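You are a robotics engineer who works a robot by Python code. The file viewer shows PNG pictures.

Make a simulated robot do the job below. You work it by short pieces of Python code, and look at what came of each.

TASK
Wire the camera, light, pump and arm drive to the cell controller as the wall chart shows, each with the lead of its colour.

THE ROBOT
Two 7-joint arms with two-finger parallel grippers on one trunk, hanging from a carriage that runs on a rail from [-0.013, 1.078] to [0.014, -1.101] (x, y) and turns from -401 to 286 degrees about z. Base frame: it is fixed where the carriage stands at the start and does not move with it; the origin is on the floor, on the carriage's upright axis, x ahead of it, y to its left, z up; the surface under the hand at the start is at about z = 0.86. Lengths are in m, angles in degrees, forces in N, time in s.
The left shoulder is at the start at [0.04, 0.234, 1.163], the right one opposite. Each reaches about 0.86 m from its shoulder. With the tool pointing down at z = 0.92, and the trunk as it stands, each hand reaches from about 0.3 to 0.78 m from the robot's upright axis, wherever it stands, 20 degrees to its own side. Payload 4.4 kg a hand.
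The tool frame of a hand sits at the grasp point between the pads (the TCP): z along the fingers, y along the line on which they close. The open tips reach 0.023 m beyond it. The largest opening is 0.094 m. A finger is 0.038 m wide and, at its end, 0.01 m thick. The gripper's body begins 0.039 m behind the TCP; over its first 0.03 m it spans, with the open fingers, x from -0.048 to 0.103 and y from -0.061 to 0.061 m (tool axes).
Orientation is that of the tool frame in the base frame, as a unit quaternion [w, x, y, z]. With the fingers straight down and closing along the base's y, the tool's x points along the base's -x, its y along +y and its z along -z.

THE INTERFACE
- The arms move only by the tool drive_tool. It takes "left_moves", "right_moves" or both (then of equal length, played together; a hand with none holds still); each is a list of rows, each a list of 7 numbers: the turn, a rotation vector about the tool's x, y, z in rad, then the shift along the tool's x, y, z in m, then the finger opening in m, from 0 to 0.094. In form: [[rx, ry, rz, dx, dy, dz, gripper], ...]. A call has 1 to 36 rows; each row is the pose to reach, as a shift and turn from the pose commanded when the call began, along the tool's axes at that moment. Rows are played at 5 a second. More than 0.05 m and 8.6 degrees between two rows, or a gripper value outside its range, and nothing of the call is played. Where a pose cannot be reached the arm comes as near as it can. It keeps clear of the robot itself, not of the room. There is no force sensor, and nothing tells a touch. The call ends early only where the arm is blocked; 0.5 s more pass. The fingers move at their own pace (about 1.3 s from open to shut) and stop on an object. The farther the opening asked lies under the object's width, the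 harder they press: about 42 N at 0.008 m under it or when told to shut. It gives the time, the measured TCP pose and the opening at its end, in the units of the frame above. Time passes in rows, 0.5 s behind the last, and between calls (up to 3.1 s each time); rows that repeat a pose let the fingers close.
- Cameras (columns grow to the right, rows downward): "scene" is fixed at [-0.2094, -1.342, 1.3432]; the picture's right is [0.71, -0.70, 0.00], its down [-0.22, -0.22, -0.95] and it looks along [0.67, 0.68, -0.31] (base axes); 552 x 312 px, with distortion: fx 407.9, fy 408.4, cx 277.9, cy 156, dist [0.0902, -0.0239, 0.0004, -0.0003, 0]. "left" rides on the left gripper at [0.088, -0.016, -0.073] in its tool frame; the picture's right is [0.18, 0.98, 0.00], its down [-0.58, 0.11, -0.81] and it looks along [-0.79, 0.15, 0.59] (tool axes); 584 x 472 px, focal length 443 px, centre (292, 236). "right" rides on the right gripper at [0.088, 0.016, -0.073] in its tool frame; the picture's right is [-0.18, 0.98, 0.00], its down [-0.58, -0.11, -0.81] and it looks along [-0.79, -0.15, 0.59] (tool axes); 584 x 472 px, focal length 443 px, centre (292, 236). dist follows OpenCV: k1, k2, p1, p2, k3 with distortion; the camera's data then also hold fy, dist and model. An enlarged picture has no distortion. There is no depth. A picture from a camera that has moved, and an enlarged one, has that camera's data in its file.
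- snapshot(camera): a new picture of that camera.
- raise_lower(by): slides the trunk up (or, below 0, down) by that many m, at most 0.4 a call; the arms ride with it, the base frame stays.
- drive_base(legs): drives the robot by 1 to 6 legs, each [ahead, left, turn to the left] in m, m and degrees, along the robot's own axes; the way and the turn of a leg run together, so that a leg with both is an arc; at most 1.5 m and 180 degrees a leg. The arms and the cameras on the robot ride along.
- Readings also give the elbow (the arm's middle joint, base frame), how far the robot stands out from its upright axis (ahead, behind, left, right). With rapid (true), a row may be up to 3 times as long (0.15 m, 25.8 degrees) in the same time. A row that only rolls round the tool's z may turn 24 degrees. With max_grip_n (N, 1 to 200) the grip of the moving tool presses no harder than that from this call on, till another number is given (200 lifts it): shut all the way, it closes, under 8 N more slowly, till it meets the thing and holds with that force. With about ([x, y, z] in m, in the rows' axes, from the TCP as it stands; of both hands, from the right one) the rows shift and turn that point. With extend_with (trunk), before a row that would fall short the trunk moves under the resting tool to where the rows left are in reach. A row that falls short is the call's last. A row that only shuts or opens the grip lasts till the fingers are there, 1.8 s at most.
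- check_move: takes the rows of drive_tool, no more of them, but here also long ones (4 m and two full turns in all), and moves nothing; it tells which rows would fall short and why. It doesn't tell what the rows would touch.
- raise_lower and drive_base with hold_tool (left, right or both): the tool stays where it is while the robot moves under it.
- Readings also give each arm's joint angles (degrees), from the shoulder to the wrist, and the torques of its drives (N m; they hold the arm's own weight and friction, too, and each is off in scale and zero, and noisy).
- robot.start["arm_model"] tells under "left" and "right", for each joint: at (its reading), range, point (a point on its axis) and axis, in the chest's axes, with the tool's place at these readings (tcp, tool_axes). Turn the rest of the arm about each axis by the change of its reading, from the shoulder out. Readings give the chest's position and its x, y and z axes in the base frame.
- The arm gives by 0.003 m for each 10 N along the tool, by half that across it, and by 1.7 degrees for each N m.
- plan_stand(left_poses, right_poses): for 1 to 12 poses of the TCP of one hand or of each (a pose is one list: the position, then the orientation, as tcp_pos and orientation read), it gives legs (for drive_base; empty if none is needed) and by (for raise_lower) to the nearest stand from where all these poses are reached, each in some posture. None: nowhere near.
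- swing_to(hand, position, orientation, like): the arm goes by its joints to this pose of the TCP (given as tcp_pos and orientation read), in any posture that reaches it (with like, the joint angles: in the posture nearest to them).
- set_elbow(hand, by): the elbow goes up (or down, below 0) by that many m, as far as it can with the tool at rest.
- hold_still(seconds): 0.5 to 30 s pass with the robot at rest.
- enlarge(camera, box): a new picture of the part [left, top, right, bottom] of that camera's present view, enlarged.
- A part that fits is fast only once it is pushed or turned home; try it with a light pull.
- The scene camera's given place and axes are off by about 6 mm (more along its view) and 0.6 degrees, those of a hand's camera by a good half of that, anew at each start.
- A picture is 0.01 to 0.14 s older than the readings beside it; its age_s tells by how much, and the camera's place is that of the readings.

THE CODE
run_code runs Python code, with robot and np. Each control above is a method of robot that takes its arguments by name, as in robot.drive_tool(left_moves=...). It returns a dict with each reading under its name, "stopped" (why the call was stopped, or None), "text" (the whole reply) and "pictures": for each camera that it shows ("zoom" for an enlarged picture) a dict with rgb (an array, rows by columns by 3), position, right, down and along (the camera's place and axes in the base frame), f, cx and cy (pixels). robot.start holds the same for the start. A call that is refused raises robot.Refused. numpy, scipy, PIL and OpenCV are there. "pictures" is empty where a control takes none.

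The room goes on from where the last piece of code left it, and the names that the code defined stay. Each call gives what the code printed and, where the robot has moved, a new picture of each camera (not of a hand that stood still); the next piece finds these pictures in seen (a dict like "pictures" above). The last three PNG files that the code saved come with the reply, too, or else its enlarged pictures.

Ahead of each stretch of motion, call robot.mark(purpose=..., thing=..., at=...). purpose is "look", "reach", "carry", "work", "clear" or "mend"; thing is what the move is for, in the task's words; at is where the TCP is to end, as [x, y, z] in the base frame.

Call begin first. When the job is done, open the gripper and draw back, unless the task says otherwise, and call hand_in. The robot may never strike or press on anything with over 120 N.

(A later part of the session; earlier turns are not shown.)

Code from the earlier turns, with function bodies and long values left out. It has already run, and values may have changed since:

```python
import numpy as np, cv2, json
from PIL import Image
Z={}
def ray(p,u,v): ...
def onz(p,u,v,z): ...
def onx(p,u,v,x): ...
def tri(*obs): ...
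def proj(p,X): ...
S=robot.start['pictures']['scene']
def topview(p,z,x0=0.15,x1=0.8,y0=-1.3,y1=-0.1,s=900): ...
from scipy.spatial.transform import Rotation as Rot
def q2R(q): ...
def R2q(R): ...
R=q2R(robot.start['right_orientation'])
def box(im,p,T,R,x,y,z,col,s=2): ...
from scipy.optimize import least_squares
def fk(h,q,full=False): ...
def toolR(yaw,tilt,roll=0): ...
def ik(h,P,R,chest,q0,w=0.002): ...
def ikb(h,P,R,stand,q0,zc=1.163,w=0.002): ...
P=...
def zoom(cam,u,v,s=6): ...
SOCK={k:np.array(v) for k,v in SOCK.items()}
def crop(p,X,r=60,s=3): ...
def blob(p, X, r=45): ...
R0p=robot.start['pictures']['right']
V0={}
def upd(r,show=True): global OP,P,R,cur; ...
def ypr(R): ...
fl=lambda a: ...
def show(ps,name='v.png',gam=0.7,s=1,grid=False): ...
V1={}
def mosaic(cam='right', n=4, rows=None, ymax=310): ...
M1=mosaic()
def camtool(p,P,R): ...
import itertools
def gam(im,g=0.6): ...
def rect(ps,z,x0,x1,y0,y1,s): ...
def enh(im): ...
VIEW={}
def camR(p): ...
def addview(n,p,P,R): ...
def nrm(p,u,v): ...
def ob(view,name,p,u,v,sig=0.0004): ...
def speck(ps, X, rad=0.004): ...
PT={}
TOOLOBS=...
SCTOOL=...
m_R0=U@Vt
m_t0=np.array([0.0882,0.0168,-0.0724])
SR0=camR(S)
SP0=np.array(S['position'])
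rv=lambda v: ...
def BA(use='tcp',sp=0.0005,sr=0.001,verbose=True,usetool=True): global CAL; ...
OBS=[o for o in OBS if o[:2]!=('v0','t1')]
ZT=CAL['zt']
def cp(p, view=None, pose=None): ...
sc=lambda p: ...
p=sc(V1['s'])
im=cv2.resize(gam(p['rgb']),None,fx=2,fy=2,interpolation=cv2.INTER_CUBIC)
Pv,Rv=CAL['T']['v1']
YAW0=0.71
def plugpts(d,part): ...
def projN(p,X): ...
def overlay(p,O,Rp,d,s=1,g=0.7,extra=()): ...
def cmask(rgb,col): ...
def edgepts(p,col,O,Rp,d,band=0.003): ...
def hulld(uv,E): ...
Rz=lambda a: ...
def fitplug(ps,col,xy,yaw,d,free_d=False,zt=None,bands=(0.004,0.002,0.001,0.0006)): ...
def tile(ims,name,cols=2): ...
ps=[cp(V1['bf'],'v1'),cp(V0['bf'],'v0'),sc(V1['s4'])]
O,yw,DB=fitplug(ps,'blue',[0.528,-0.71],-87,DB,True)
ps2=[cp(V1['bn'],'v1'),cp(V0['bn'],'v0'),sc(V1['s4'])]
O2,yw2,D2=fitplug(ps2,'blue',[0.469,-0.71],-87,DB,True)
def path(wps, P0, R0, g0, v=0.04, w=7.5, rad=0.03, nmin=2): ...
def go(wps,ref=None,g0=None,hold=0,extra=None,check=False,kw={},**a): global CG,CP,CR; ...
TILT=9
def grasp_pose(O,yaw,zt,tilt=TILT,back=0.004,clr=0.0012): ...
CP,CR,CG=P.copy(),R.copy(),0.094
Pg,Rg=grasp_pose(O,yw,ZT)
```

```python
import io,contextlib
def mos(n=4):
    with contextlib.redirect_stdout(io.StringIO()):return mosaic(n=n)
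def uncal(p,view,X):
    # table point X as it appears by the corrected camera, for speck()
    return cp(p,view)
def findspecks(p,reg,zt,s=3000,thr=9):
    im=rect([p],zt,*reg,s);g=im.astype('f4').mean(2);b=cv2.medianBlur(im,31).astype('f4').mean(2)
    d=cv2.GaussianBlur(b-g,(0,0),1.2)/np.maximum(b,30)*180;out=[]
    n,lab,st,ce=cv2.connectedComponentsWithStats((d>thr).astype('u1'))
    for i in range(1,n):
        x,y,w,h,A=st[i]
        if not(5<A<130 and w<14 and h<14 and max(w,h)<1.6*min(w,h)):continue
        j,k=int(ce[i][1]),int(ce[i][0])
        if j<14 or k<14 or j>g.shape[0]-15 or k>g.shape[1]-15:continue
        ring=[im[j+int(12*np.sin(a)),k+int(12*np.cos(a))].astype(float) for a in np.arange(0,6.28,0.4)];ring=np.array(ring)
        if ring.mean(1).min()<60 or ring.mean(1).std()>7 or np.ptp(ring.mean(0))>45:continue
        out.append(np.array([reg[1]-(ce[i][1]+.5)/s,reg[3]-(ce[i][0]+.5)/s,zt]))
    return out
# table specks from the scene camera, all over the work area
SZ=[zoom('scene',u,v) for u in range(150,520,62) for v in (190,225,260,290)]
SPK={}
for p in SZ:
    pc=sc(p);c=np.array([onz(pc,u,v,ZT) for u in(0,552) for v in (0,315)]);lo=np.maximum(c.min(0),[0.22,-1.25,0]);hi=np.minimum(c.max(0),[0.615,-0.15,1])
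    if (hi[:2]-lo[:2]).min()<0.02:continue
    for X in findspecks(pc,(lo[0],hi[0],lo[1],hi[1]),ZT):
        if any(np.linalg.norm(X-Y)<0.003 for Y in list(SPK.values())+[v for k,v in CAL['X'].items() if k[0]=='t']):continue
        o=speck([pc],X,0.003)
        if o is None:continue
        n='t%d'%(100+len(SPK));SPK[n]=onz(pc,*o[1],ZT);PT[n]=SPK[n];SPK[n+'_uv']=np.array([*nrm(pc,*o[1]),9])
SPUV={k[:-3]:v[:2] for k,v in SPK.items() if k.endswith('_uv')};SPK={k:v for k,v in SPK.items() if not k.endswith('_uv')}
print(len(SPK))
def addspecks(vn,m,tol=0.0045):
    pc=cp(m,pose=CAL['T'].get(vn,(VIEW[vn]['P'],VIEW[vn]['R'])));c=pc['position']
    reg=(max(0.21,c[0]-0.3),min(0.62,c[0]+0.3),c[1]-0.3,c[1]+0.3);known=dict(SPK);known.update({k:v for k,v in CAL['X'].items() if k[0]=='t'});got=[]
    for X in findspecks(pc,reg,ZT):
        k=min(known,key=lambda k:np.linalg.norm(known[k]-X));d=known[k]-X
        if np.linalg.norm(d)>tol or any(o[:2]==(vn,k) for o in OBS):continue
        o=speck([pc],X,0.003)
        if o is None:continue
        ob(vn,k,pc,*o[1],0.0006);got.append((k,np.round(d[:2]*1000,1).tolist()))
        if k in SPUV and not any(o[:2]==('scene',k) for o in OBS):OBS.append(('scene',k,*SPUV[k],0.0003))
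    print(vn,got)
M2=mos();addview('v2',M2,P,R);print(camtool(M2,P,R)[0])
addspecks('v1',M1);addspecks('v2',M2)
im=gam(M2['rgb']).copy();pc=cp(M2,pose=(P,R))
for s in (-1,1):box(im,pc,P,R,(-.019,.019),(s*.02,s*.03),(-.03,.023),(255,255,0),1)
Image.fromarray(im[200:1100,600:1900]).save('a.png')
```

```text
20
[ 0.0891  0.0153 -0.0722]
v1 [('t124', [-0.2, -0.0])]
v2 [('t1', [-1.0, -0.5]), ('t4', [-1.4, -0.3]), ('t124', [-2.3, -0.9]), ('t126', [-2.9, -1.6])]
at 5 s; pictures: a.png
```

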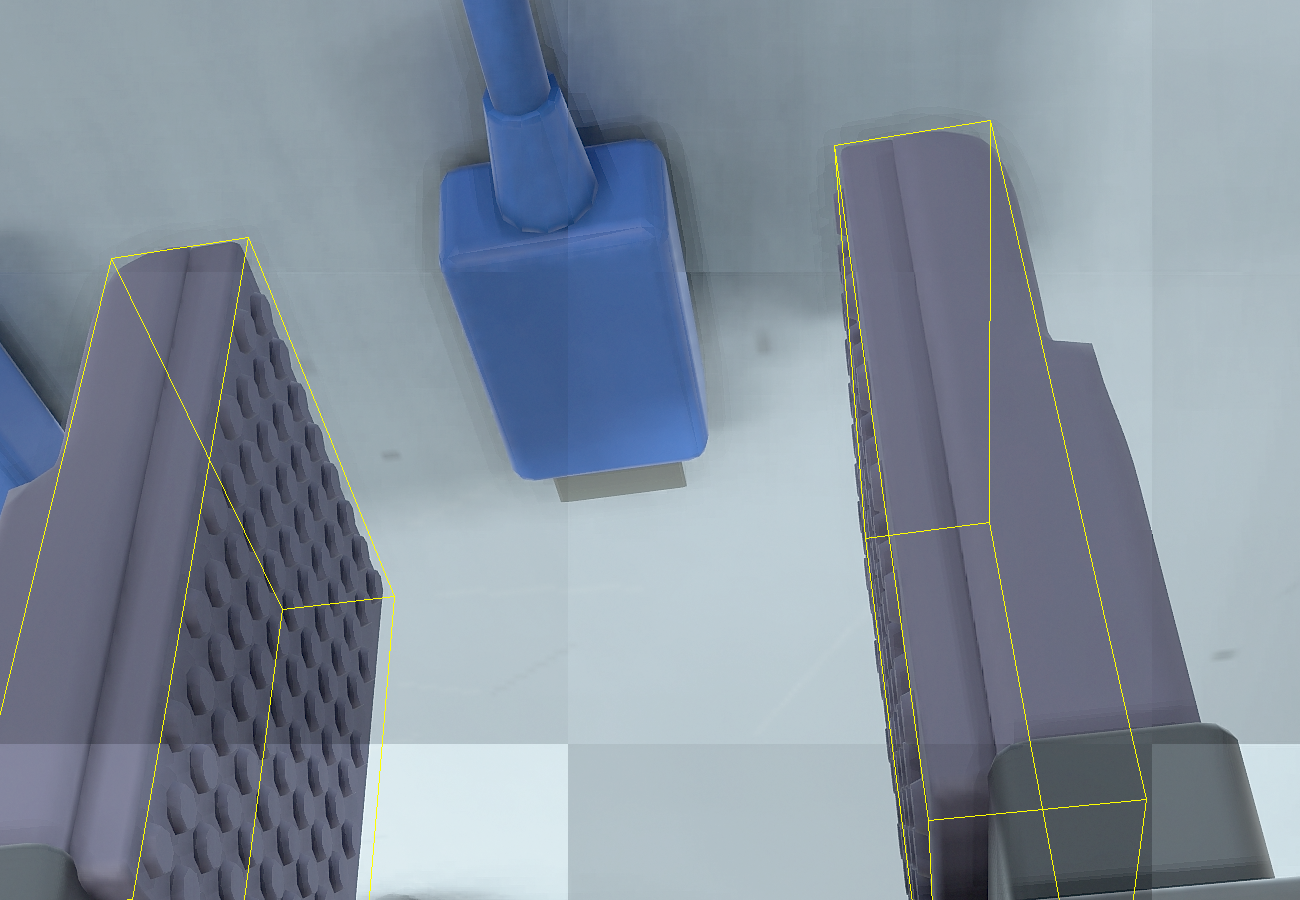

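```python
V2={'fl':zoom('right',197,125),'fr':zoom('right',375,100),'p':zoom('right',293,135),'fl2':zoom('right',235,195)}
def cr(p,u,v,r=50,s=5):
    im=gam(p['rgb'],0.5)[max(v-r,0):v+r,max(u-r,0):u+r];im=cv2.resize(im,None,fx=s,fy=s,interpolation=cv2.INTER_CUBIC)
    u0,v0=max(u-r,0),max(v-r,0)
    for a in range((u0//20+1)*20,u+r,20):cv2.line(im,((a-u0)*s,0),((a-u0)*s,8),(255,255,0));cv2.putText(im,str(a),((a-u0)*s-14,22),0,0.45,(255,255,0))
    for a in range((v0//20+1)*20,v+r,20):cv2.line(im,(0,(a-v0)*s),(8,(a-v0)*s),(255,255,0));cv2.putText(im,str(a),(10,(a-v0)*s+4),0,0.45,(255,255,0))
    return im
a=np.array(nrm(M2,789,450))*V2['fl']['f']+[V2['fl']['cx'],V2['fl']['cy']];b=np.array(nrm(M2,1493,339))*V2['fr']['f']+[V2['fr']['cx'],V2['fr']['cy']];print(a,b)
tile([cr(V0['fl'],255,50),cr(V0['fr'],260,50),cr(V2['fl'],int(a[0])+36,int(a[1])+20),cr(V2['fr'],int(b[0])-44,int(b[1])+10)],'a.png')
```

```text
[293.4944 158.5761] [281.5605 142.2167]
at 5 s; pictures: a.png
```

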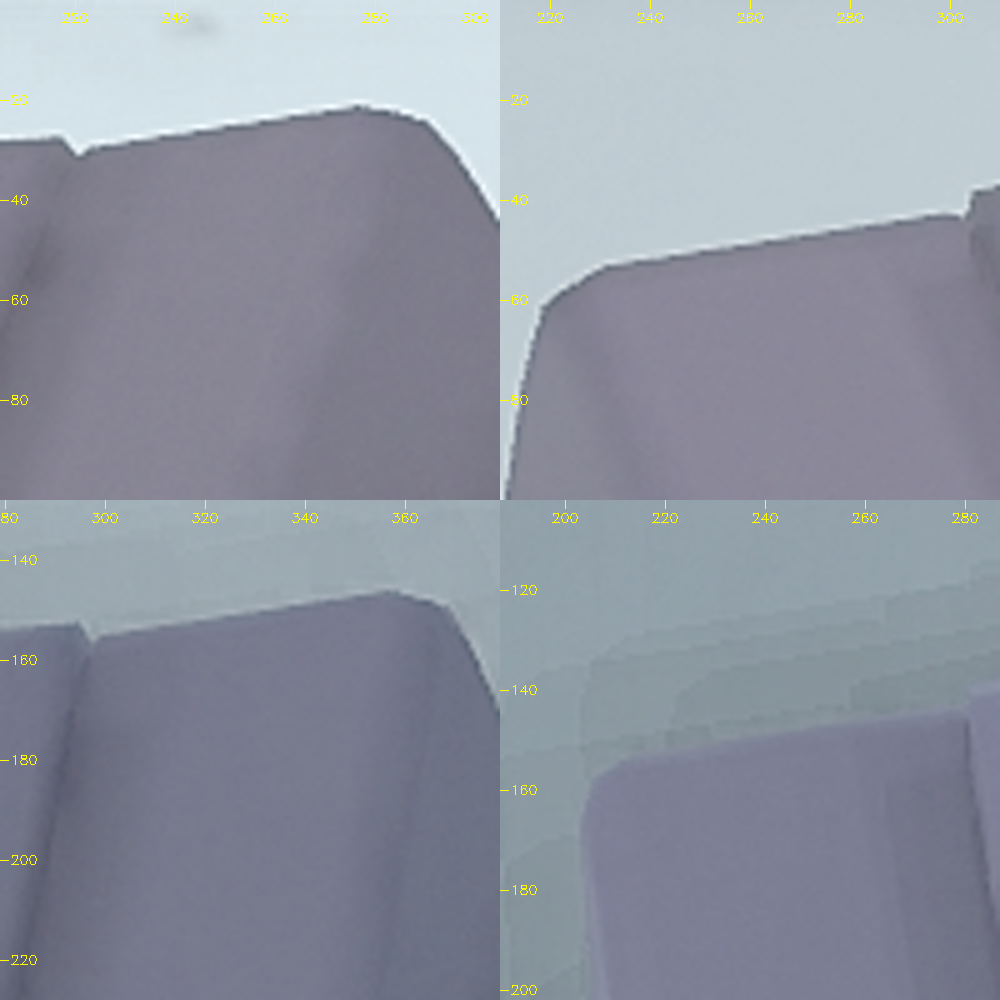

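```python
seam=[(nrm(V0['fl'],220.6,31),-1,0.094),(nrm(V0['fr'],303,43.5),1,0.094),(nrm(V2['fl'],297.4,157),-1,0.04),(nrm(V2['fr'],280.4,144.8),1,0.04)]
def f(x):
    mR=CAL['mR']@rv([0,x[4],x[5]]);res=[]
    for xy,s,op in seam:
        d=mR.T@(np.array([x[0],x[1]+s*(op/2+x[3]),x[2]])-CAL['mt']);res+=list((d[:2]/d[2]-xy)*2657)
    return res+[x[4]/0.005,x[5]/0.005]
s=least_squares(f,[.019,0,.023,.004,0,0],x_scale=.001);print(s.x,s.fun)
for u in('tcp','cam','mean'):BA(u)
```

```text
[ 0.0187 -0.0002  0.0229  0.0039  0.0009 -0.0016] [ 0.0632  0.2519  0.0751  0.3642 -0.0373 -0.0948 -0.1002 -0.5177  0.1837 -0.3132]
tcp cost 11.4 n 60 mount [ 2.8712 -0.4384 -4.6249] +- [0.464  0.4581 0.524 ] [-0.1032 -0.23   -0.3304] scene [-4.0192 -4.2466  1.515 ] [ 0.1133 -0.2348 -0.3412]
  zt,zs,xs,slope [ 0.8598  0.9076  0.6278 -0.0119] +- [0.0006 0.0006 0.0007 0.0025]
  dv mm [[0.1, -0.11, 0.01], [0.5, -0.0, -0.11], [-0.63, 0.13, 0.09]]
  bad [] tool [ 0.5 -0.8 -0.7 -0.4  1.3 -0.  -0.5  1.1  0.3 -0.1 -0.9 -0.  -2.  -0.8  1.6 -0.1]
cam cost 10.9 n 60 mount [ 2.6037 -0.3246 -4.7861] +- [0.4661 0.4613 0.5238] [ 0.0321 -0.2966 -0.2084] scene [-4.3977 -0.6505  0.7456] [ 0.115  -0.1348 -0.3242]
  zt,zs,xs,slope [ 0.8602  0.9079  0.6267 -0.0105] +- [0.0006 0.0006 0.0007 0.0025]
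  dv mm [[-0.0, -0.12, 0.07], [-0.45, 0.14, -0.46], [0.47, -0.02, 0.36]]
  bad [] tool [ 0.4 -0.5 -0.9 -0.6  1.3  0.2 -0.5  1.   0.5 -0.  -0.7  0.2 -1.7 -0.9  2.  -0.3]
mean cost 9.6 n 60 mount [ 2.7393 -0.3829 -4.7061] +- [0.4643 0.4578 0.5231] [-0.0358 -0.2628 -0.2693] scene [-4.215  -2.4618  1.1362] [ 0.1142 -0.1848 -0.3329]
  zt,zs,xs,slope [ 0.86    0.9078  0.6273 -0.0112] +- [0.0006 0.0006 0.0006 0.0025]
  dv mm [[0.05, -0.12, 0.05], [0.04, 0.07, -0.28], [-0.07, 0.06, 0.23]]
  bad [] tool [ 0.5 -0.6 -0.8 -0.5  1.3  0.1 -0.5  1.1  0.4 -0.1 -0.8  0.1 -1.9 -0.8  1.8 -0.2]
at 5 s; pictures: none, as the robot has not moved
```

```python
ZT=CAL['zt']
O,yw,DB=fitplug([cp(V1['bf'],'v1'),cp(V0['bf'],'v0'),sc(V1['s4']),cp(V2['p'],'v2')],'blue',O[:2],yw,DB,True)
Pe,Re=CAL['T']['v2'];print('est',Pe,ypr(Re),'v1',CAL['T']['v1'][0],ypr(CAL['T']['v1'][1]))
Pg,Rg=grasp_pose(O,yw,ZT);print(Pg)
robot.mark(purpose='reach',thing='blue lead, first plug',at=fl(Pg))
r=go([(Pg,Rg,0.03)],ref=(Pe,Re),v=0.012,extra=0.0)
```

```text
blue O [ 0.5279 -0.7103  0.8655] yaw -89.35 d [0.0296 0.0176 0.0107] zt 0.8601 n [306, 194, 61, 591] rms mm 0.15
est [ 0.5288 -0.6837  0.9029] [-89.0506   9.1483  -0.0277] v1 [ 0.5319 -0.6719  0.985 ] [-87.1582  10.0536  -0.0771]
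[ 0.5276 -0.684   0.8869]
t 6.3 stop None P [ 0.5267 -0.6839  0.8868] ypr [-89.4845   8.681    0.3672] open 0.0166
   q [69.1, 64.4, -76.2, 52.6, 77.4, -78.4, 78.5] tau [16.29, 5.13, 8.06, -0.36, -0.04, 0.0, -0.06] chest [0.0002, -0.0008, 1.1637]
   rows 4 err mm [-0.9116  0.0707 -0.1054] deg [ 0.3228 -0.3639 -0.1374]
at 6 s; pictures: scene, right
```

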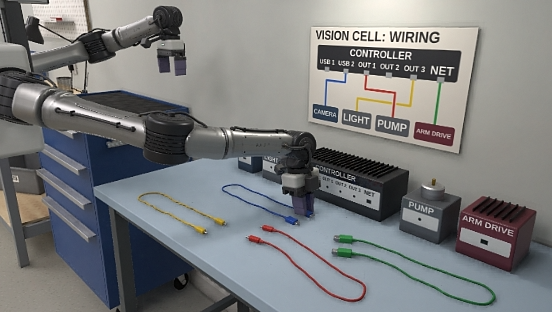

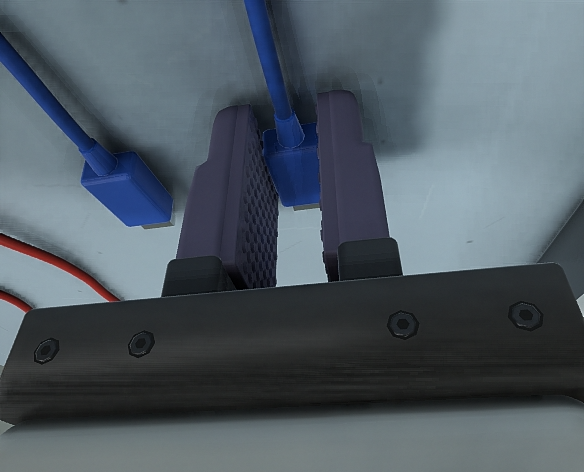

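```python
def pose_read(p):
    Rc=camR(p)@m_R0.T;Pc=p['position']-Rc@m_t0
    return (P+Pc)/2,Rot.from_matrix([R,Rc]).mean().as_matrix()
I3=(np.zeros(3),np.eye(3))
def plugR(pitch):  # plug axes in the tool frame
    return toolR(0,pitch).T
def fingermask(pt,E,op):
    ok=np.ones(len(E),bool)
    for s in(-1,1):
        B=np.array(list(itertools.product((-.019,.019),(s*(op/2-0.0003),s*(op/2+.012)),(-.03,.023))))
        ok&=hulld(projN(pt,B),E)>3
    return ok
def fithand(p,col,d,x0,op,prior=(0.002,0.002,3),bands=(0.0015,0.0008,0.0005),save=None):
    pt=cp(p,pose=I3);x=np.array([x0[0],x0[1],x0[2]/1000,0.]);x00=x.copy()
    un=lambda x:(np.array([x[0],x[3],x[1]]),plugR(x[2]*1000))
    E,k=edgepts(pt,col,*un(x),d);E=E[fingermask(pt,E,op)]
    for band in bands:
        O,Rp=un(x);dist=hulld(projN(pt,O+plugpts(d,'body')@Rp.T),E)/k
        neck=np.array([[xx,yy,zz] for xx in(-d[0],-d[0]-0.03) for yy in(-.004,.004) for zz in(-.004,.004)])
        S_=E[(np.abs(dist)<band)&(hulld(projN(pt,O+neck@Rp.T),E)>0)]
        def f(x):
            O,Rp=un(x);return np.r_[(hulld(projN(pt,O+plugpts(d,'body')@Rp.T),S_)+0.5)/k/0.0004,(x-x00)/[prior[0],prior[1],prior[2]/1000,0.0005]]
        s=least_squares(f,x,x_scale=0.001,loss='soft_l1');x=s.x
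    sd=np.sqrt(np.diag(np.linalg.inv(s.jac.T@s.jac)));O,Rp=un(x)
    print('in hand O',O,'pitch',round(x[2]*1000,2),'sd',sd*1000,'n',len(S_),'tip',O+Rp[:,0]*d[3])
    im=overlay(pt,O,Rp,d)
    for e in S_[::4]:cv2.circle(im,(int(e[0]),int(e[1])),1,(0,255,0))
    return O,x[2]*1000,im
G={'p':zoom('right',295,168),'s':zoom('scene',300,205)}
Pm,Rm=pose_read(G['p']);print(Pm,ypr(Rm))
Pe=(2*Pm+CP)/3;Re=Rot.from_matrix([Rm,Rm,CR]).mean().as_matrix()
Oh=Re.T@(O-Pe);print('expected in hand',Oh)
Oh,ph,im=fithand(G['p'],'blue',DB,(Oh[0],Oh[2],ypr(Re)[1]),OP)
tile([im,overlay(sc(G['s']),Pe+Re@Oh,Re@plugR(ph),DB)],'a.png')
```

```text
[ 0.5263 -0.6836  0.887 ] [-89.4977   8.7436   0.3188]
expected in hand [-0.023   0.0009  0.0253]
in hand O [-0.0225 -0.      0.0256] pitch 9.34 sd [1.1529 0.9093 1.1316 0.2842] n 223 tip [-0.0314 -0.      0.0271]
at 6 s; pictures: a.png
```

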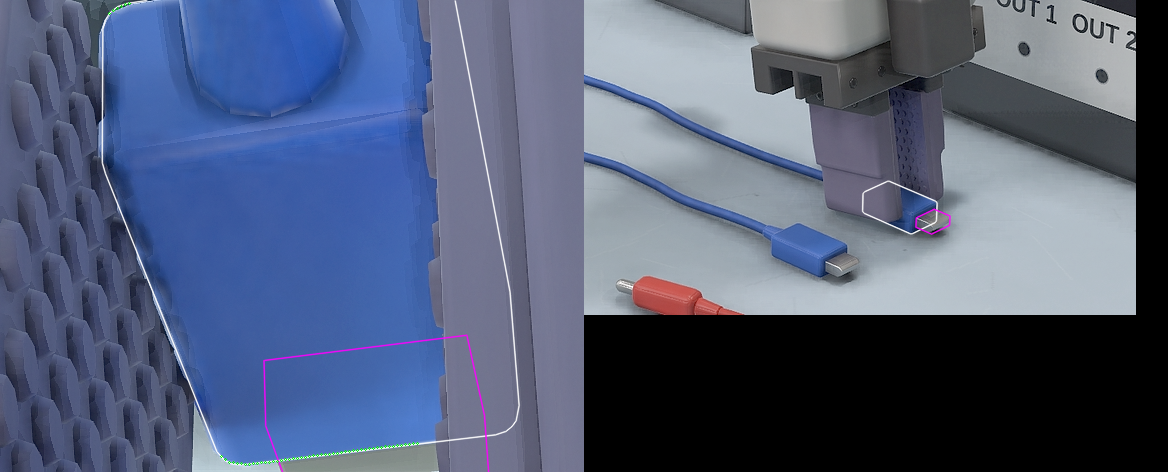

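```python
def hz():return robot.enlarge(camera='right',box=[222,112,368,230])['pictures']['zoom']
G['ref']=hz()
Oh=np.array([-0.0228,0,0.0254]);ph=8.9
def ins_pose(sock,gap,Oh,ph,yaw=YAW0,dz=0,dy=0):
    # TCP pose with the body's front face gap before the panel
    Ri=toolR(yaw,ph);Rp=Rz(yaw);return sock+Rp@np.array([-gap,dy,dz])-Ri@Oh,Ri
SK=lambda k:CAL['X'][k]
Pi,Ri=ins_pose(SK('cam'),0.009+0.014,Oh,ph);print(Pi)
wps=[(CP+[0,0.01,0.05],CR,0),(np.array([0.535,-0.52,0.955]),toolR(-75,ph),0),(np.array([0.535,-0.37,0.95]),toolR(-25,ph),0),(Pi+[-0.02,0,0.003],Ri,0),(Pi,Ri,0)]
rows=go(wps,check=True,v=0.04)
robot.mark(purpose='carry',thing='blue lead, first plug, to the camera',at=fl(Pi))
r=go(wps,v=0.04)
```

```text
[ 0.5736 -0.3253  0.9294]
18 rows every row is in reach
t 10.4 stop None P [ 0.5754 -0.3245  0.9311] ypr [0.7032 8.8336 0.1756] open 0.0166
   q [76.8, 53.1, -82.2, 94.5, 76.2, -81.0, 41.0] tau [18.49, 2.04, 10.96, 0.44, -0.17, 0.1, -0.01] chest [-0.0007, -0.0013, 1.1603]
   rows 18 err mm [1.7989 0.8184 1.7322] deg [ 0.1747  0.0685 -0.0067]
at 10 s; pictures: scene, right, 113_zoom.png
```

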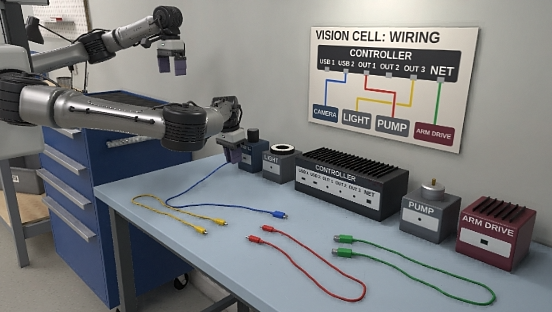

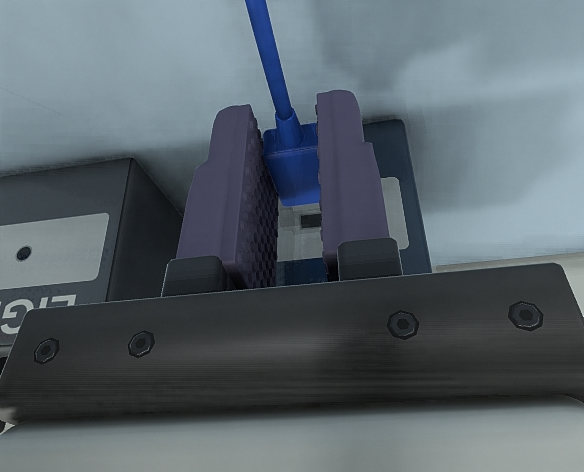

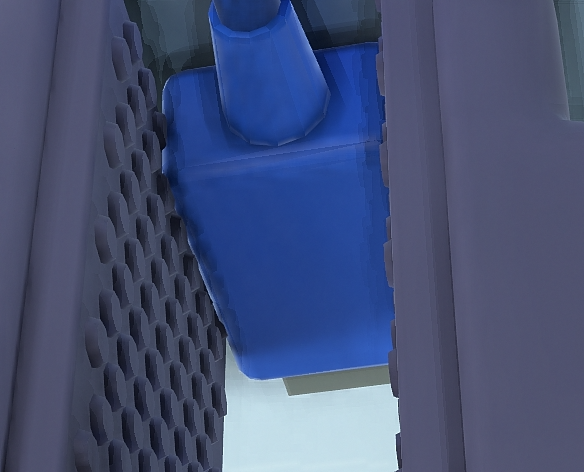

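```python
A={'h':hz(),'s':zoom('scene',240,155),'k':zoom('right',305,205),'l':zoom('right',40,250),'t':robot.enlarge(camera='scene',box=[130,150,314,254])['pictures']['zoom']}
Pm,Rm=pose_read(A['h']);print(Pm,ypr(Rm),CP)
addview('v3',A['h'],P,R)
c=blob(cp(A['l'],pose=(Pm,Rm)),SK('light'),120);print(c,proj(cp(A['l'],pose=(Pm,Rm)),SK('light')));ob('v3','light',A['l'],*c,0.0006)
def sockpts(X,w,h):
    return np.array([X+Rz(YAW0)@[0,a*w/2,b*h/2] for a,b in((-1,-1),(1,-1),(1,1),(-1,1))])
def drawsock(im,p,X,w,h,s=1,col=(0,255,0)):
    cv2.polylines(im,[np.round((projN(p,sockpts(X,w,h))*s-.5)*8).astype('i4')],True,col,1,cv2.LINE_AA,3);return im
pk=cp(A['k'],pose=(Pm,Rm))
i1=drawsock(overlay(pk,Pm+Rm@Oh,Rm@plugR(ph),DB),pk,SK('cam'),0.012,0.005)
i2=drawsock(overlay(sc(A['s']),Pm+Rm@Oh,Rm@plugR(ph),DB,2),sc(A['s']),SK('cam'),0.012,0.005,2)
i3=cv2.addWeighted(gam(A['h']['rgb']),0.5,gam(G['ref']['rgb']),0.5,0)
tile([i1,i2[80:552,260:844],i3,A['t']['rgb']],'a.png')
```

```text
[ 0.5755 -0.3238  0.9313] [0.6442 8.9354 0.0649] [ 0.5736 -0.3253  0.9294]
[141.9797 254.6675] [100.7332 248.6138]
at 10 s; pictures: a.png
```

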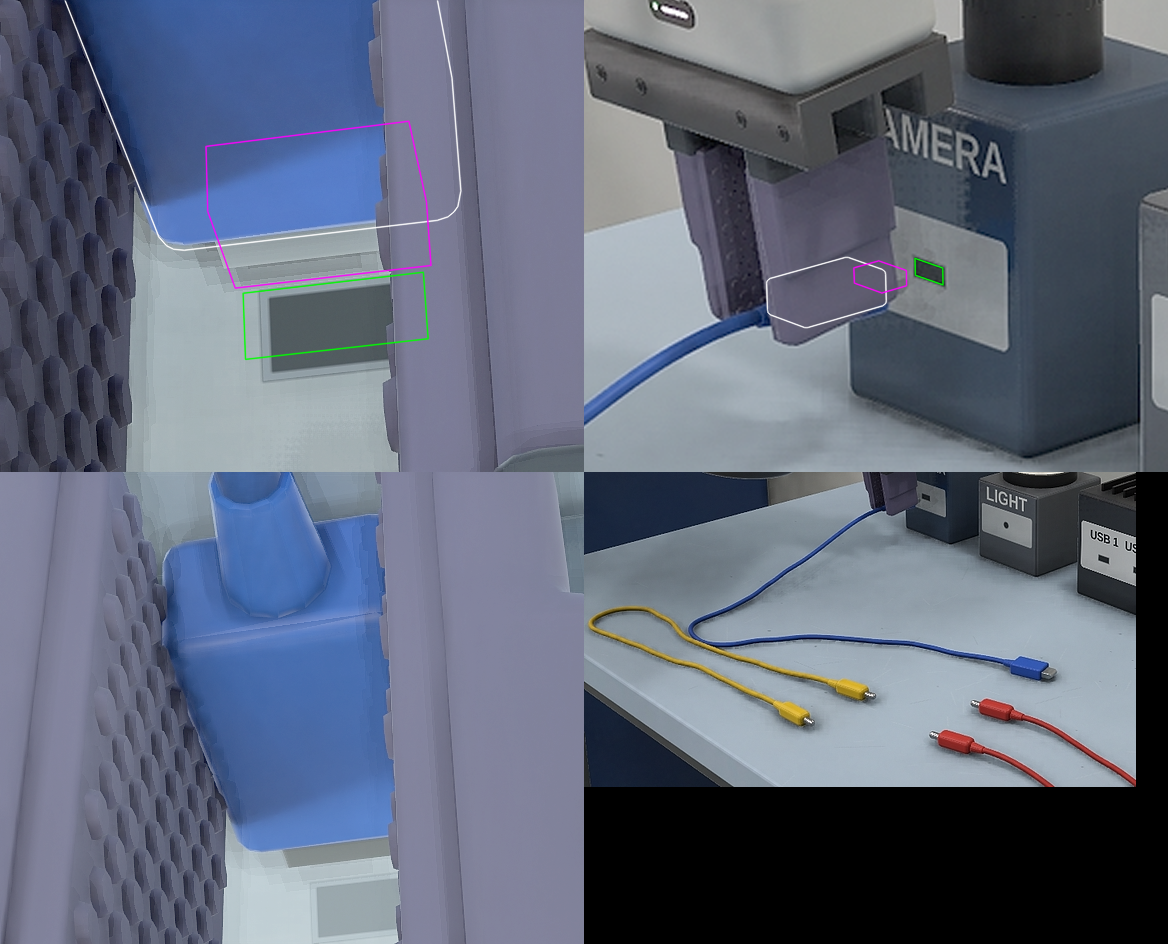

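```python
def spot(p,u,v,r):
    # centre of a small spot that differs from its surroundings
    s=4;R_=int(r*1.9);u0,v0=int(u)-R_,int(v)-R_
    if u0<0 or v0<0 or u0+2*R_>p['rgb'].shape[1] or v0+2*R_>p['rgb'].shape[0]:return None,None
    g=cv2.resize(p['rgb'][v0:v0+2*R_,u0:u0+2*R_].astype('f4').mean(2),None,fx=s,fy=s,interpolation=cv2.INTER_CUBIC)
    d=cv2.GaussianBlur(np.abs(g-np.median(g)),(0,0),s*0.5*max(1,r/10));d/=np.percentile(d,97)
    m=(d>0.42).astype('u1');m=cv2.morphologyEx(m,cv2.MORPH_CLOSE,cv2.getStructuringElement(cv2.MORPH_ELLIPSE,(int(r*s*0.6)|1,)*2))
    cs,_=cv2.findContours(m,cv2.RETR_EXTERNAL,cv2.CHAIN_APPROX_NONE)
    cs=[c for c in cs if len(c)>10 and np.linalg.norm(c[:,0].mean(0)-R_*s)<r*s*1.1]
    if not cs:return None,None
    h=cv2.convexHull(max(cs,key=cv2.contourArea));M=cv2.moments(h);c=np.array([M['m10'],M['m01']])/M['m00']
    im=cv2.cvtColor(np.clip((g-g.min())/np.ptp(g)*255,0,255).astype('u1'),cv2.COLOR_GRAY2RGB);cv2.polylines(im,[h],True,(0,255,0),1)
    return (c+.5)/s+[u0,v0],cv2.resize(im,(120,120))
GH={};ims=[]
for i,(u,v) in enumerate([(526,316),(403,324),(141,344),(46,350)]):
    p=zoom('right',u,v,4);uv=np.array([(u-292)/442.8,(v-236)/442.8])*p['f']+[p['cx'],p['cy']];c,im=spot(p,*uv,60);ims.append(im);GH[i]=nrm(p,*c)
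GS=[]
for i,(u,v) in enumerate([(318,236),(361,239),(470,250),(517,255)]):
    c,im=spot(Z['g3'],u/2,v/2,6);ims.append(im);GS.append(('v0',i,nrm(Z['g3'],*c)))
GP={}
for i in range(4):
    pt=cp(M2,pose=I3);ps_=sc(Z['g3']);Pv,Rv=CAL['T']['v0'];q=dict(ps_);q['position']=Rv.T@(ps_['position']-Pv)
    for k in('right','down','along'):q[k]=Rv.T@ps_[k]
    GP[i],e=tri((pt,*(np.array(GH[i])*pt['f']+[pt['cx'],pt['cy']])),(q,*(np.array(GS[i][2])*q['f']+[q['cx'],q['cy']])));print(i,GP[i],e)
def screws(vn,Pv,Rv,ids=range(4)):
    u,v=proj(sc(S),Pv+Rv@np.array([0.026,0,-0.048]));p=zoom('scene',u,v);pc=sc(p);ims=[]
    for i in ids:
        X=Pv+Rv@GP[i];r=0.003*p['f']/np.linalg.norm(X-pc['position']);c,im=spot(p,*proj(pc,X),r)
        if c is None:continue
        ims.append(im);GS.append((vn,i,nrm(p,*c)));print('screw',i,c-proj(pc,X))
    return ims
ims+=screws('v3',Pm,Rm)
tile(ims,'a.png',4)
p=cp(V0['cam'],'v0');g=p['rgb'].astype('f4').mean(2);u,v=V0['cam']['uv'].astype(int)
tile([cr(V0['cam'],u,v),cr(A['k'],310,330,90,3)],'b.png')
```

```text
0 [ 0.0255  0.0393 -0.0477] [0.0001, 0.0001]
1 [ 0.0266  0.0222 -0.0489] [0.0003, 0.0003]
2 [ 0.0251 -0.0209 -0.0481] [0.0, 0.0]
3 [ 0.0259 -0.0395 -0.0488] [0.001, 0.001]
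screw 0 [0.0239 2.2705]
screw 2 [-1.1281 -4.6328]
screw 3 [ 0.5459 -2.2274]
at 10 s; pictures: a.png, b.png
```

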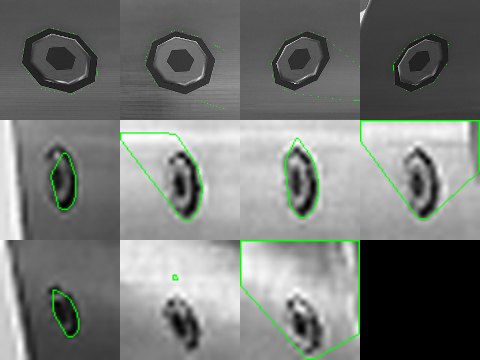

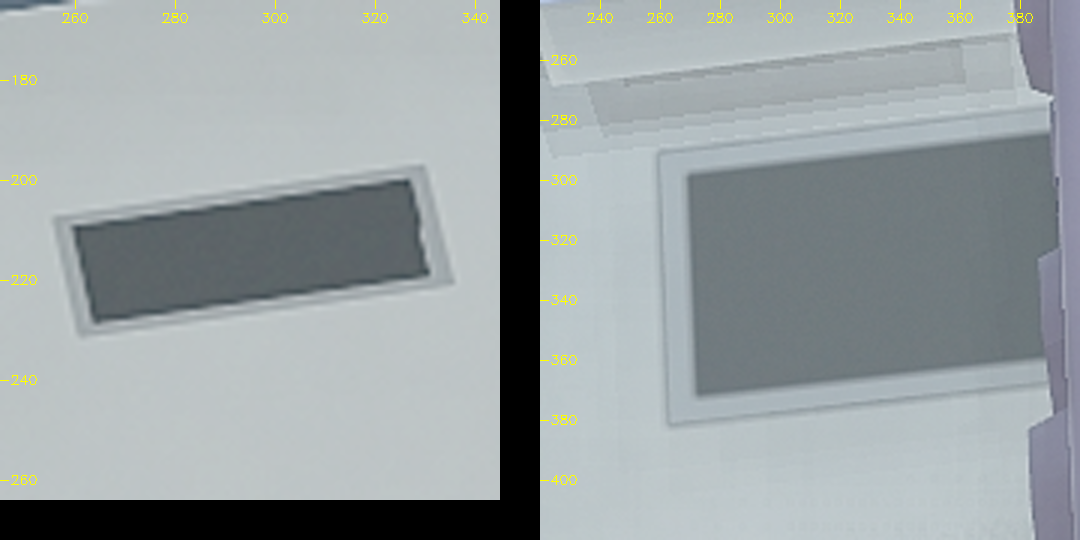

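```python
def spot2(p,u,v,r):
    s=4;R_=int(r*2.2);u0,v0=int(u)-R_,int(v)-R_
    if u0<0 or v0<0 or u0+2*R_>p['rgb'].shape[1] or v0+2*R_>p['rgb'].shape[0]:return None,None
    g=cv2.resize(p['rgb'][v0:v0+2*R_,u0:u0+2*R_].astype('f4').mean(2),None,fx=s,fy=s,interpolation=cv2.INTER_CUBIC)
    k=cv2.getStructuringElement(cv2.MORPH_ELLIPSE,(int(r*s*1.7)|1,)*2);bh=cv2.morphologyEx(cv2.GaussianBlur(g,(0,0),2),cv2.MORPH_BLACKHAT,k)
    jj,ii=np.mgrid[:g.shape[0],:g.shape[1]];near=np.hypot(jj-R_*s,ii-R_*s)<1.6*r*s
    m=((bh>0.3*bh[near].max())&near).astype('u1');m=cv2.morphologyEx(m,cv2.MORPH_CLOSE,np.ones((9,9),'u1'))
    cs,_=cv2.findContours(m,cv2.RETR_EXTERNAL,cv2.CHAIN_APPROX_NONE);h=cv2.convexHull(max(cs,key=cv2.contourArea));M=cv2.moments(h);c=np.array([M['m10'],M['m01']])/M['m00']
    im=cv2.cvtColor(np.clip((g-g.min())/np.ptp(g)*255,0,255).astype('u1'),cv2.COLOR_GRAY2RGB);cv2.polylines(im,[h],True,(0,255,0),1)
    return (c+.5)/s+[u0,v0],cv2.resize(im,(120,120))
ims=[];GS=[]
for i,(u,v) in enumerate([(318,236),(361,239),(470,250),(517,255)]):
    c,im=spot2(Z['g3'],u/2,v/2,6.5);ims.append(im);GS.append(('v0',i,nrm(Z['g3'],*c)))
GP={i:np.array([0.0253,y,-0.048]) for i,y in enumerate((0.0392,0.0213,-0.0213,-0.0392))}
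def screws(vn,Pv,Rv,ids=range(4)):
    global GS
    GS=[g for g in GS if g[0]!=vn]
    u,v=proj(sc(S),Pv+Rv@np.array([0.026,0,-0.048]));p=zoom('scene',u,v);pc=sc(p);ims=[]
    for i in ids:
        X=Pv+Rv@GP[i];r=0.003*p['f']/np.linalg.norm(X-pc['position']);c,im=spot2(p,*proj(pc,X),r)
        if c is None:continue
        ims.append(im);GS.append((vn,i,nrm(p,*c)));print('screw',i,c-proj(pc,X))
    return ims
ims+=screws('v3',Pm,Rm);tile(ims,'a.png',4)
def onpanel(p,u,v,X):
    o,d=ray(p,u,v);n=Rz(YAW0)[:,0];Y=o+d*((X-o)@n)/(d@n);return Rz(YAW0).T@(Y-X)
for uv in[(259.6,209.4),(327,199.8),(331.2,219),(263.6,228.8)]:print(onpanel(cp(V0['cam'],'v0'),*uv,SK('cam')))
for uv in[(269.3,298.3),(272.3,372)]:print(onpanel(pk,*uv,SK('cam')))
```

```text
screw 0 [-0.3352  2.3271]
screw 1 [-0.6746  2.1609]
screw 2 [-0.1269  2.6527]
screw 3 [-0.1904  2.7725]
[ 0.     -0.0066 -0.0028]
[ 0.      0.0066 -0.0028]
[-0.      0.0065  0.0028]
[-0.     -0.0067  0.0028]
[ 0.     -0.0043 -0.0019]
[-0.     -0.0043  0.0037]
at 10 s; pictures: a.png
```

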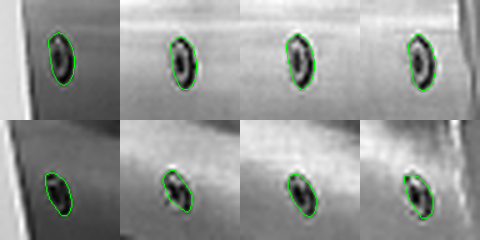

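```python
OFF={}
def obc(view,name,p,u,v,dy,dz,sig=0.0006):
    ob(view,name,p,u,v,sig);OFF[OBS[-1]]=Rz(YAW0)@[0,dy,dz]
def BA(sp=0.0009,sr=0.002,verbose=True):
    global CAL,ZT
    vs=list(VIEW);names=sorted({o[1] for o in OBS});ni={n:i for i,n in enumerate(names)};vi={n:i for i,n in enumerate(vs)}
    base=[]
    for v in vs:
        V=VIEW[v];Rc=V['cR']@m_R0.T;Pc=V['cp']-Rc@m_t0
        base.append(((V['P']+Pc)/2,Rot.from_matrix([V['R'],Rc]).mean().as_matrix()))
    bP=np.array([b[0] for b in base]);bR=np.array([b[1] for b in base])
    x0=np.r_[CAL['mt']-m_t0,Rot.from_matrix(m_R0.T@CAL['mR']).as_rotvec(),CAL['sP']-SP0,Rot.from_matrix(SR0.T@CAL['sR']).as_rotvec(),ZT,CAL['zs'],CAL['xs'],CAL['sl'],np.concatenate([GP[i] for i in range(4)]),np.zeros(6*len(vs)),np.concatenate([CAL['X'].get(n,PT[n]) for n in names])]
    ov=np.array([vi.get(o[0],len(vs)) for o in OBS]);on=np.array([ni[o[1]] for o in OBS]);oxy=np.array([o[2:4] for o in OBS]);osg=np.array([o[4] for o in OBS]);off=np.array([OFF.get(o,np.zeros(3)) for o in OBS])
    tb=[ni[n] for n in names if n[0]=='t'];sk=[ni[n] for n in names if n in SOCK]
    gv=np.array([vi[g[0]] for g in GS]);gi=np.array([g[1] for g in GS]);gxy=np.array([g[2] for g in GS])
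    hxy=np.array([GH[i] for i in range(4)]);tY=np.array([t[1] for t in TOOLOBS]);txy=np.array([t[0] for t in TOOLOBS])
    sY=np.array([[0.0188,s*(op/2+0.0039),0.0229] for _,s,op in seam]);sxy=np.array([a[0] for a in seam])
    def unpack(x):
        dv=x[28:28+6*len(vs)].reshape(-1,6)
        return m_t0+x[:3],m_R0@rv(x[3:6]),SP0+x[6:9],SR0@rv(x[9:12]),x[16:28].reshape(4,3),dv,x[28+6*len(vs):].reshape(-1,3),bP+dv[:,:3],Rot.from_rotvec(dv[:,3:]).as_matrix()@bR
    pj=lambda d:d[:,:2]/d[:,2:]
    def f(x):
        mt,mR,sP,sR,g,dv,X,TP,TR=unpack(x)
        CP_=np.vstack([TP+TR@mt,sP]);CR_=np.concatenate([TR@mR,sR[None]])
        res=[((pj(np.einsum('nij,ni->nj',CR_[ov],X[on]+off-CP_[ov]))-oxy)/osg[:,None]).ravel()]
        res.append(((pj((TP[gv]+np.einsum('nij,nj->ni',TR[gv],g[gi])-sP)@sR)-gxy)/0.00025).ravel())
        res.append(((pj((g-mt)@mR)-hxy)/0.002).ravel());res.append(((pj((tY-mt)@mR)-txy)/0.006).ravel());res.append(((pj((sY-mt)@mR)-sxy)/0.0015).ravel())
        res+=[(g[:,0]-g[:,0].mean())/0.00005,(g[:,2]-g[:,2].mean())/0.00005,(g[:2,1]+g[:1:-1,1])/0.0001]
        for v,xy,Y in SCTOOL:
            d=sR.T@(TP[vi[v]]+TR[vi[v]]@np.array(Y)-sP);res.append((d[:2]/d[2]-xy)/0.001)
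        res+=[x[:3]/0.003,x[3:6]/0.006,x[6:9]/0.008,x[9:12]/0.01,(dv[:,:3]/sp).ravel(),(dv[:,3:]/sr).ravel(),(X[tb,2]-x[12])/0.00005,(X[sk,2]-x[13])/0.0001,(X[sk,0]-x[14]-x[15]*(X[sk,1]+0.7))/0.0002]
        return np.concatenate(res)
    s=least_squares(f,x0,x_scale=0.001,loss='soft_l1',f_scale=2.0,max_nfev=40);mt,mR,sP,sR,g,dv,X,TP,TR=unpack(s.x)
    C=np.linalg.pinv(s.jac.T@s.jac);sd=np.sqrt(np.diag(C))
    CAL=dict(mt=mt,mR=mR,sP=sP,sR=sR,X={n:X[ni[n]] for n in names},T={v:(TP[i],TR[i]) for v,i in vi.items()},zt=s.x[12],zs=s.x[13],xs=s.x[14],sl=s.x[15],C=C,ni=ni,vi=vi);ZT=CAL['zt']
    for i in range(4):GP[i]=g[i]
    if verbose:
        print('cost',round(s.cost,1),'n',len(s.fun)-len(x0),'mount',s.x[:3]*1000,np.degrees(s.x[3:6]),'zt,zs,xs,slope',s.x[12:16])
        print('  last dv',dv[-1,:3]*1000,np.degrees(dv[-1,3:]))
        rr=np.abs(s.fun[:2*len(OBS)].reshape(-1,2)).max(1);r2=np.abs(s.fun[2*len(OBS):2*len(OBS)+2*len(GS)].reshape(-1,2)).max(1)
        print('  bad',[(OBS[i][:2],round(float(rr[i]),1)) for i in np.where(rr>3)[0]],[(GS[i][:2],round(float(r2[i]),1)) for i in np.where(r2>3)[0]])
def rel(vn,sk,Oh):
    Pe,Re=CAL['T'][vn];n=len(CAL['C']);J=np.zeros((3,n));i=28+6*CAL['vi'][vn];j=28+6*len(CAL['vi'])+3*CAL['ni'][sk];a=Re@Oh
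    J[:,i:i+3]=np.eye(3);J[:,i+3:i+6]=-np.array([[0,-a[2],a[1]],[a[2],0,-a[0]],[-a[1],a[0],0]]);J[:,j:j+3]=-np.eye(3)
    print('plug face - socket mm',Rz(YAW0).T@(Pe+a-SK(sk))*1000,'sd',np.sqrt(np.diag(J@CAL['C']@J.T))*1000,'ypr',ypr(Re))
    return Pe,Re
obc('v3','cam',A['k'],269.3,298.3,-0.0066,-0.0028);obc('v3','cam',A['k'],272.3,372,-0.0066,0.0028)
BA();Pe,Re=rel('v3','cam',Oh);print(Pe,CP,GP)
O,yw,DB=fitplug([cp(V1['bf'],'v1'),cp(V0['bf'],'v0'),sc(V1['s4']),cp(V2['p'],'v2')],'blue',O[:2],yw,DB,True)
_=fithand(G['ref'],'blue',DB,(Oh[0],Oh[2],ph),0.0166,prior=(0.0007,0.0007,0.3));_=fithand(A['h'],'blue',DB,(Oh[0],Oh[2],ph),0.0166,prior=(0.0007,0.0007,0.3))
pk=cp(A['k'],'v3')
i1=drawsock(overlay(pk,Pe+Re@Oh,Re@plugR(ph),DB),pk,SK('cam'),0.0132,0.0056)
i2=drawsock(overlay(sc(A['s']),Pe+Re@Oh,Re@plugR(ph),DB,4),sc(A['s']),SK('cam'),0.0132,0.0056,4)
tile([i1,i2[380:852,820:1404],_[2],cv2.resize(gam(A['s']['rgb']),None,fx=4,fy=4,interpolation=cv2.INTER_CUBIC)[380:852,820:1404]],'a.png')
```

```text
cost 34.6 n 96 mount [ 2.8615 -0.6945 -4.5841] [-0.0571 -0.0566 -0.2814] zt,zs,xs,slope [ 0.8598  0.9075  0.6283 -0.0126]
  last dv [-1.3422 -1.1305 -0.1696] [-0.0512 -0.0816 -0.0639]
  bad [] []
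plug face - socket mm [-22.8749  -0.8855   2.0767] sd [0.4772 0.1581 0.3191] ypr [0.5803 9.0164 0.0128]
[ 0.5742 -0.325   0.9311] [ 0.5736 -0.3253  0.9294] {0: array([ 0.0252,  0.0395, -0.0476]), 1: array([ 0.0252,  0.0218, -0.0477]), 2: array([ 0.0252, -0.0217, -0.0476]), 3: array([ 0.0253, -0.0396, -0.0476])}
blue O [ 0.5287 -0.7097  0.8654] yaw -89.23 d [0.0296 0.0176 0.0107] zt 0.86 n [306, 194, 61, 590] rms mm 0.16
in hand O [-0.0224  0.0003  0.0255] pitch 8.81 sd [0.3562 0.3038 0.2799 0.1551] n 191 tip [-0.0313  0.0003  0.0269]
in hand O [-0.023   0.0001  0.026 ] pitch 9.0 sd [0.3574 0.3045 0.2799 0.1517] n 199 tip [-0.0319  0.0001  0.0274]
at 10 s; pictures: a.png
```

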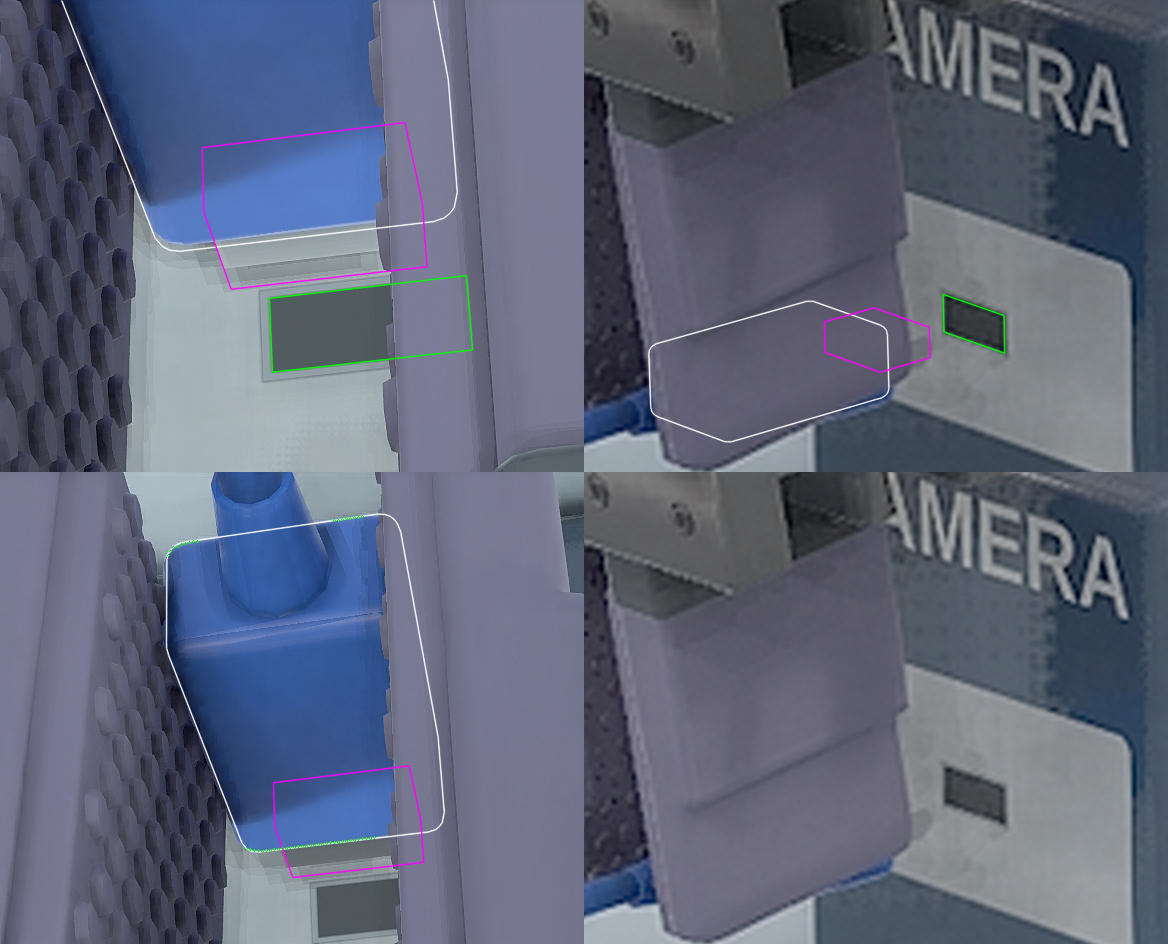

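```python
Oh=np.array([-0.0229,0.0001,0.026]);ph=9.2
Pi,Ri=ins_pose(SK('cam'),0.011,Oh,ph)
robot.mark(purpose='work',thing='blue plug into the camera socket',at=fl(ins_pose(SK('cam'),0,Oh,ph)[0]))
r=go([(Pi,Ri,0)],ref=(Pe,Re),v=0.008)
def look(vn):
    A={'h':hz(),'k':zoom('right',305,205)};Pm,Rm=pose_read(A['h']);addview(vn,A['h'],P,R)
    Pv=(Pm+2*CP)/3;u,v=proj(sc(S),Pv+Rm@Oh);A['s']=zoom('scene',u,v);A['pose']=(Pv,Rot.from_matrix([Rm,CR]).mean().as_matrix());return A
def addsocks(vn,pose,names):
    for k in names:
        pc=cp(R0p,pose=pose);u,v=proj(pc,SK(k))
        if not(5<u<579 and 5<v<300):continue
        p=zoom('right',u,v,4);pc=cp(p,pose=pose);c=blob(pc,SK(k),100)
        if c is None:print(k,'none');continue
        print(k,c-proj(pc,SK(k)));ob(vn,k,p,*c,0.0007)
A=look('v4');ims=screws('v4',*A['pose']);addsocks('v4',A['pose'],['light'])
BA();Pe,Re=rel('v4','cam',Oh)
def viewins(A,vn,sk,d,wh,name='a.png'):
    Pe,Re=CAL['T'][vn];pk=cp(A['k'],vn);ps_=sc(A['s']);u,v=(proj(ps_,Pe+Re@Oh)*4).astype(int);u=min(max(u,292),2208-292);v=min(max(v,236),1260-236)
    i1=drawsock(overlay(pk,Pe+Re@Oh,Re@plugR(ph),d),pk,SK(sk),*wh)
    i2=drawsock(overlay(ps_,Pe+Re@Oh,Re@plugR(ph),d,4),ps_,SK(sk),*wh,4)
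    tile([i1,i2[v-236:v+236,u-292:u+292],gam(A['k']['rgb'],0.8),cv2.resize(gam(A['s']['rgb']),None,fx=4,fy=4,interpolation=cv2.INTER_CUBIC)[v-236:v+236,u-292:u+292]],name)
viewins(A,'v4','cam',DB,(0.0132,0.0056))
```

```text
t 11.2 stop None P [ 0.5861 -0.325   0.9291] ypr [0.5889 8.8335 0.1844] open 0.0166
   q [76.8, 51.6, -82.0, 91.7, 76.2, -80.9, 39.7] tau [20.02, 1.7, 10.64, 0.22, -0.2, -0.03, -0.02] chest [-0.0007, -0.0012, 1.1604]
   rows 3 err mm [ 0.3187 -0.9238 -0.428 ] deg [ 0.1802  0.3686 -0.1205]
screw 0 [-0.1843 -0.4858]
screw 1 [-0.0502 -0.4597]
screw 2 [-0.6334 -0.023 ]
screw 3 [-0.7753 -0.378 ]
cost 35.2 n 104 mount [ 2.8402 -0.683  -4.5888] [-0.0494 -0.0655 -0.279 ] zt,zs,xs,slope [ 0.8596  0.9074  0.6283 -0.0126]
  last dv [-0.1467  0.3104  0.4416] [ 0.0031  0.0022 -0.0211]
  bad [] []
plug face - socket mm [-11.2208   0.1313  -0.4715] sd [0.846  0.8944 0.5044] ypr [0.5336 8.8427 0.0919]
at 11 s; pictures: scene, right, a.png
```

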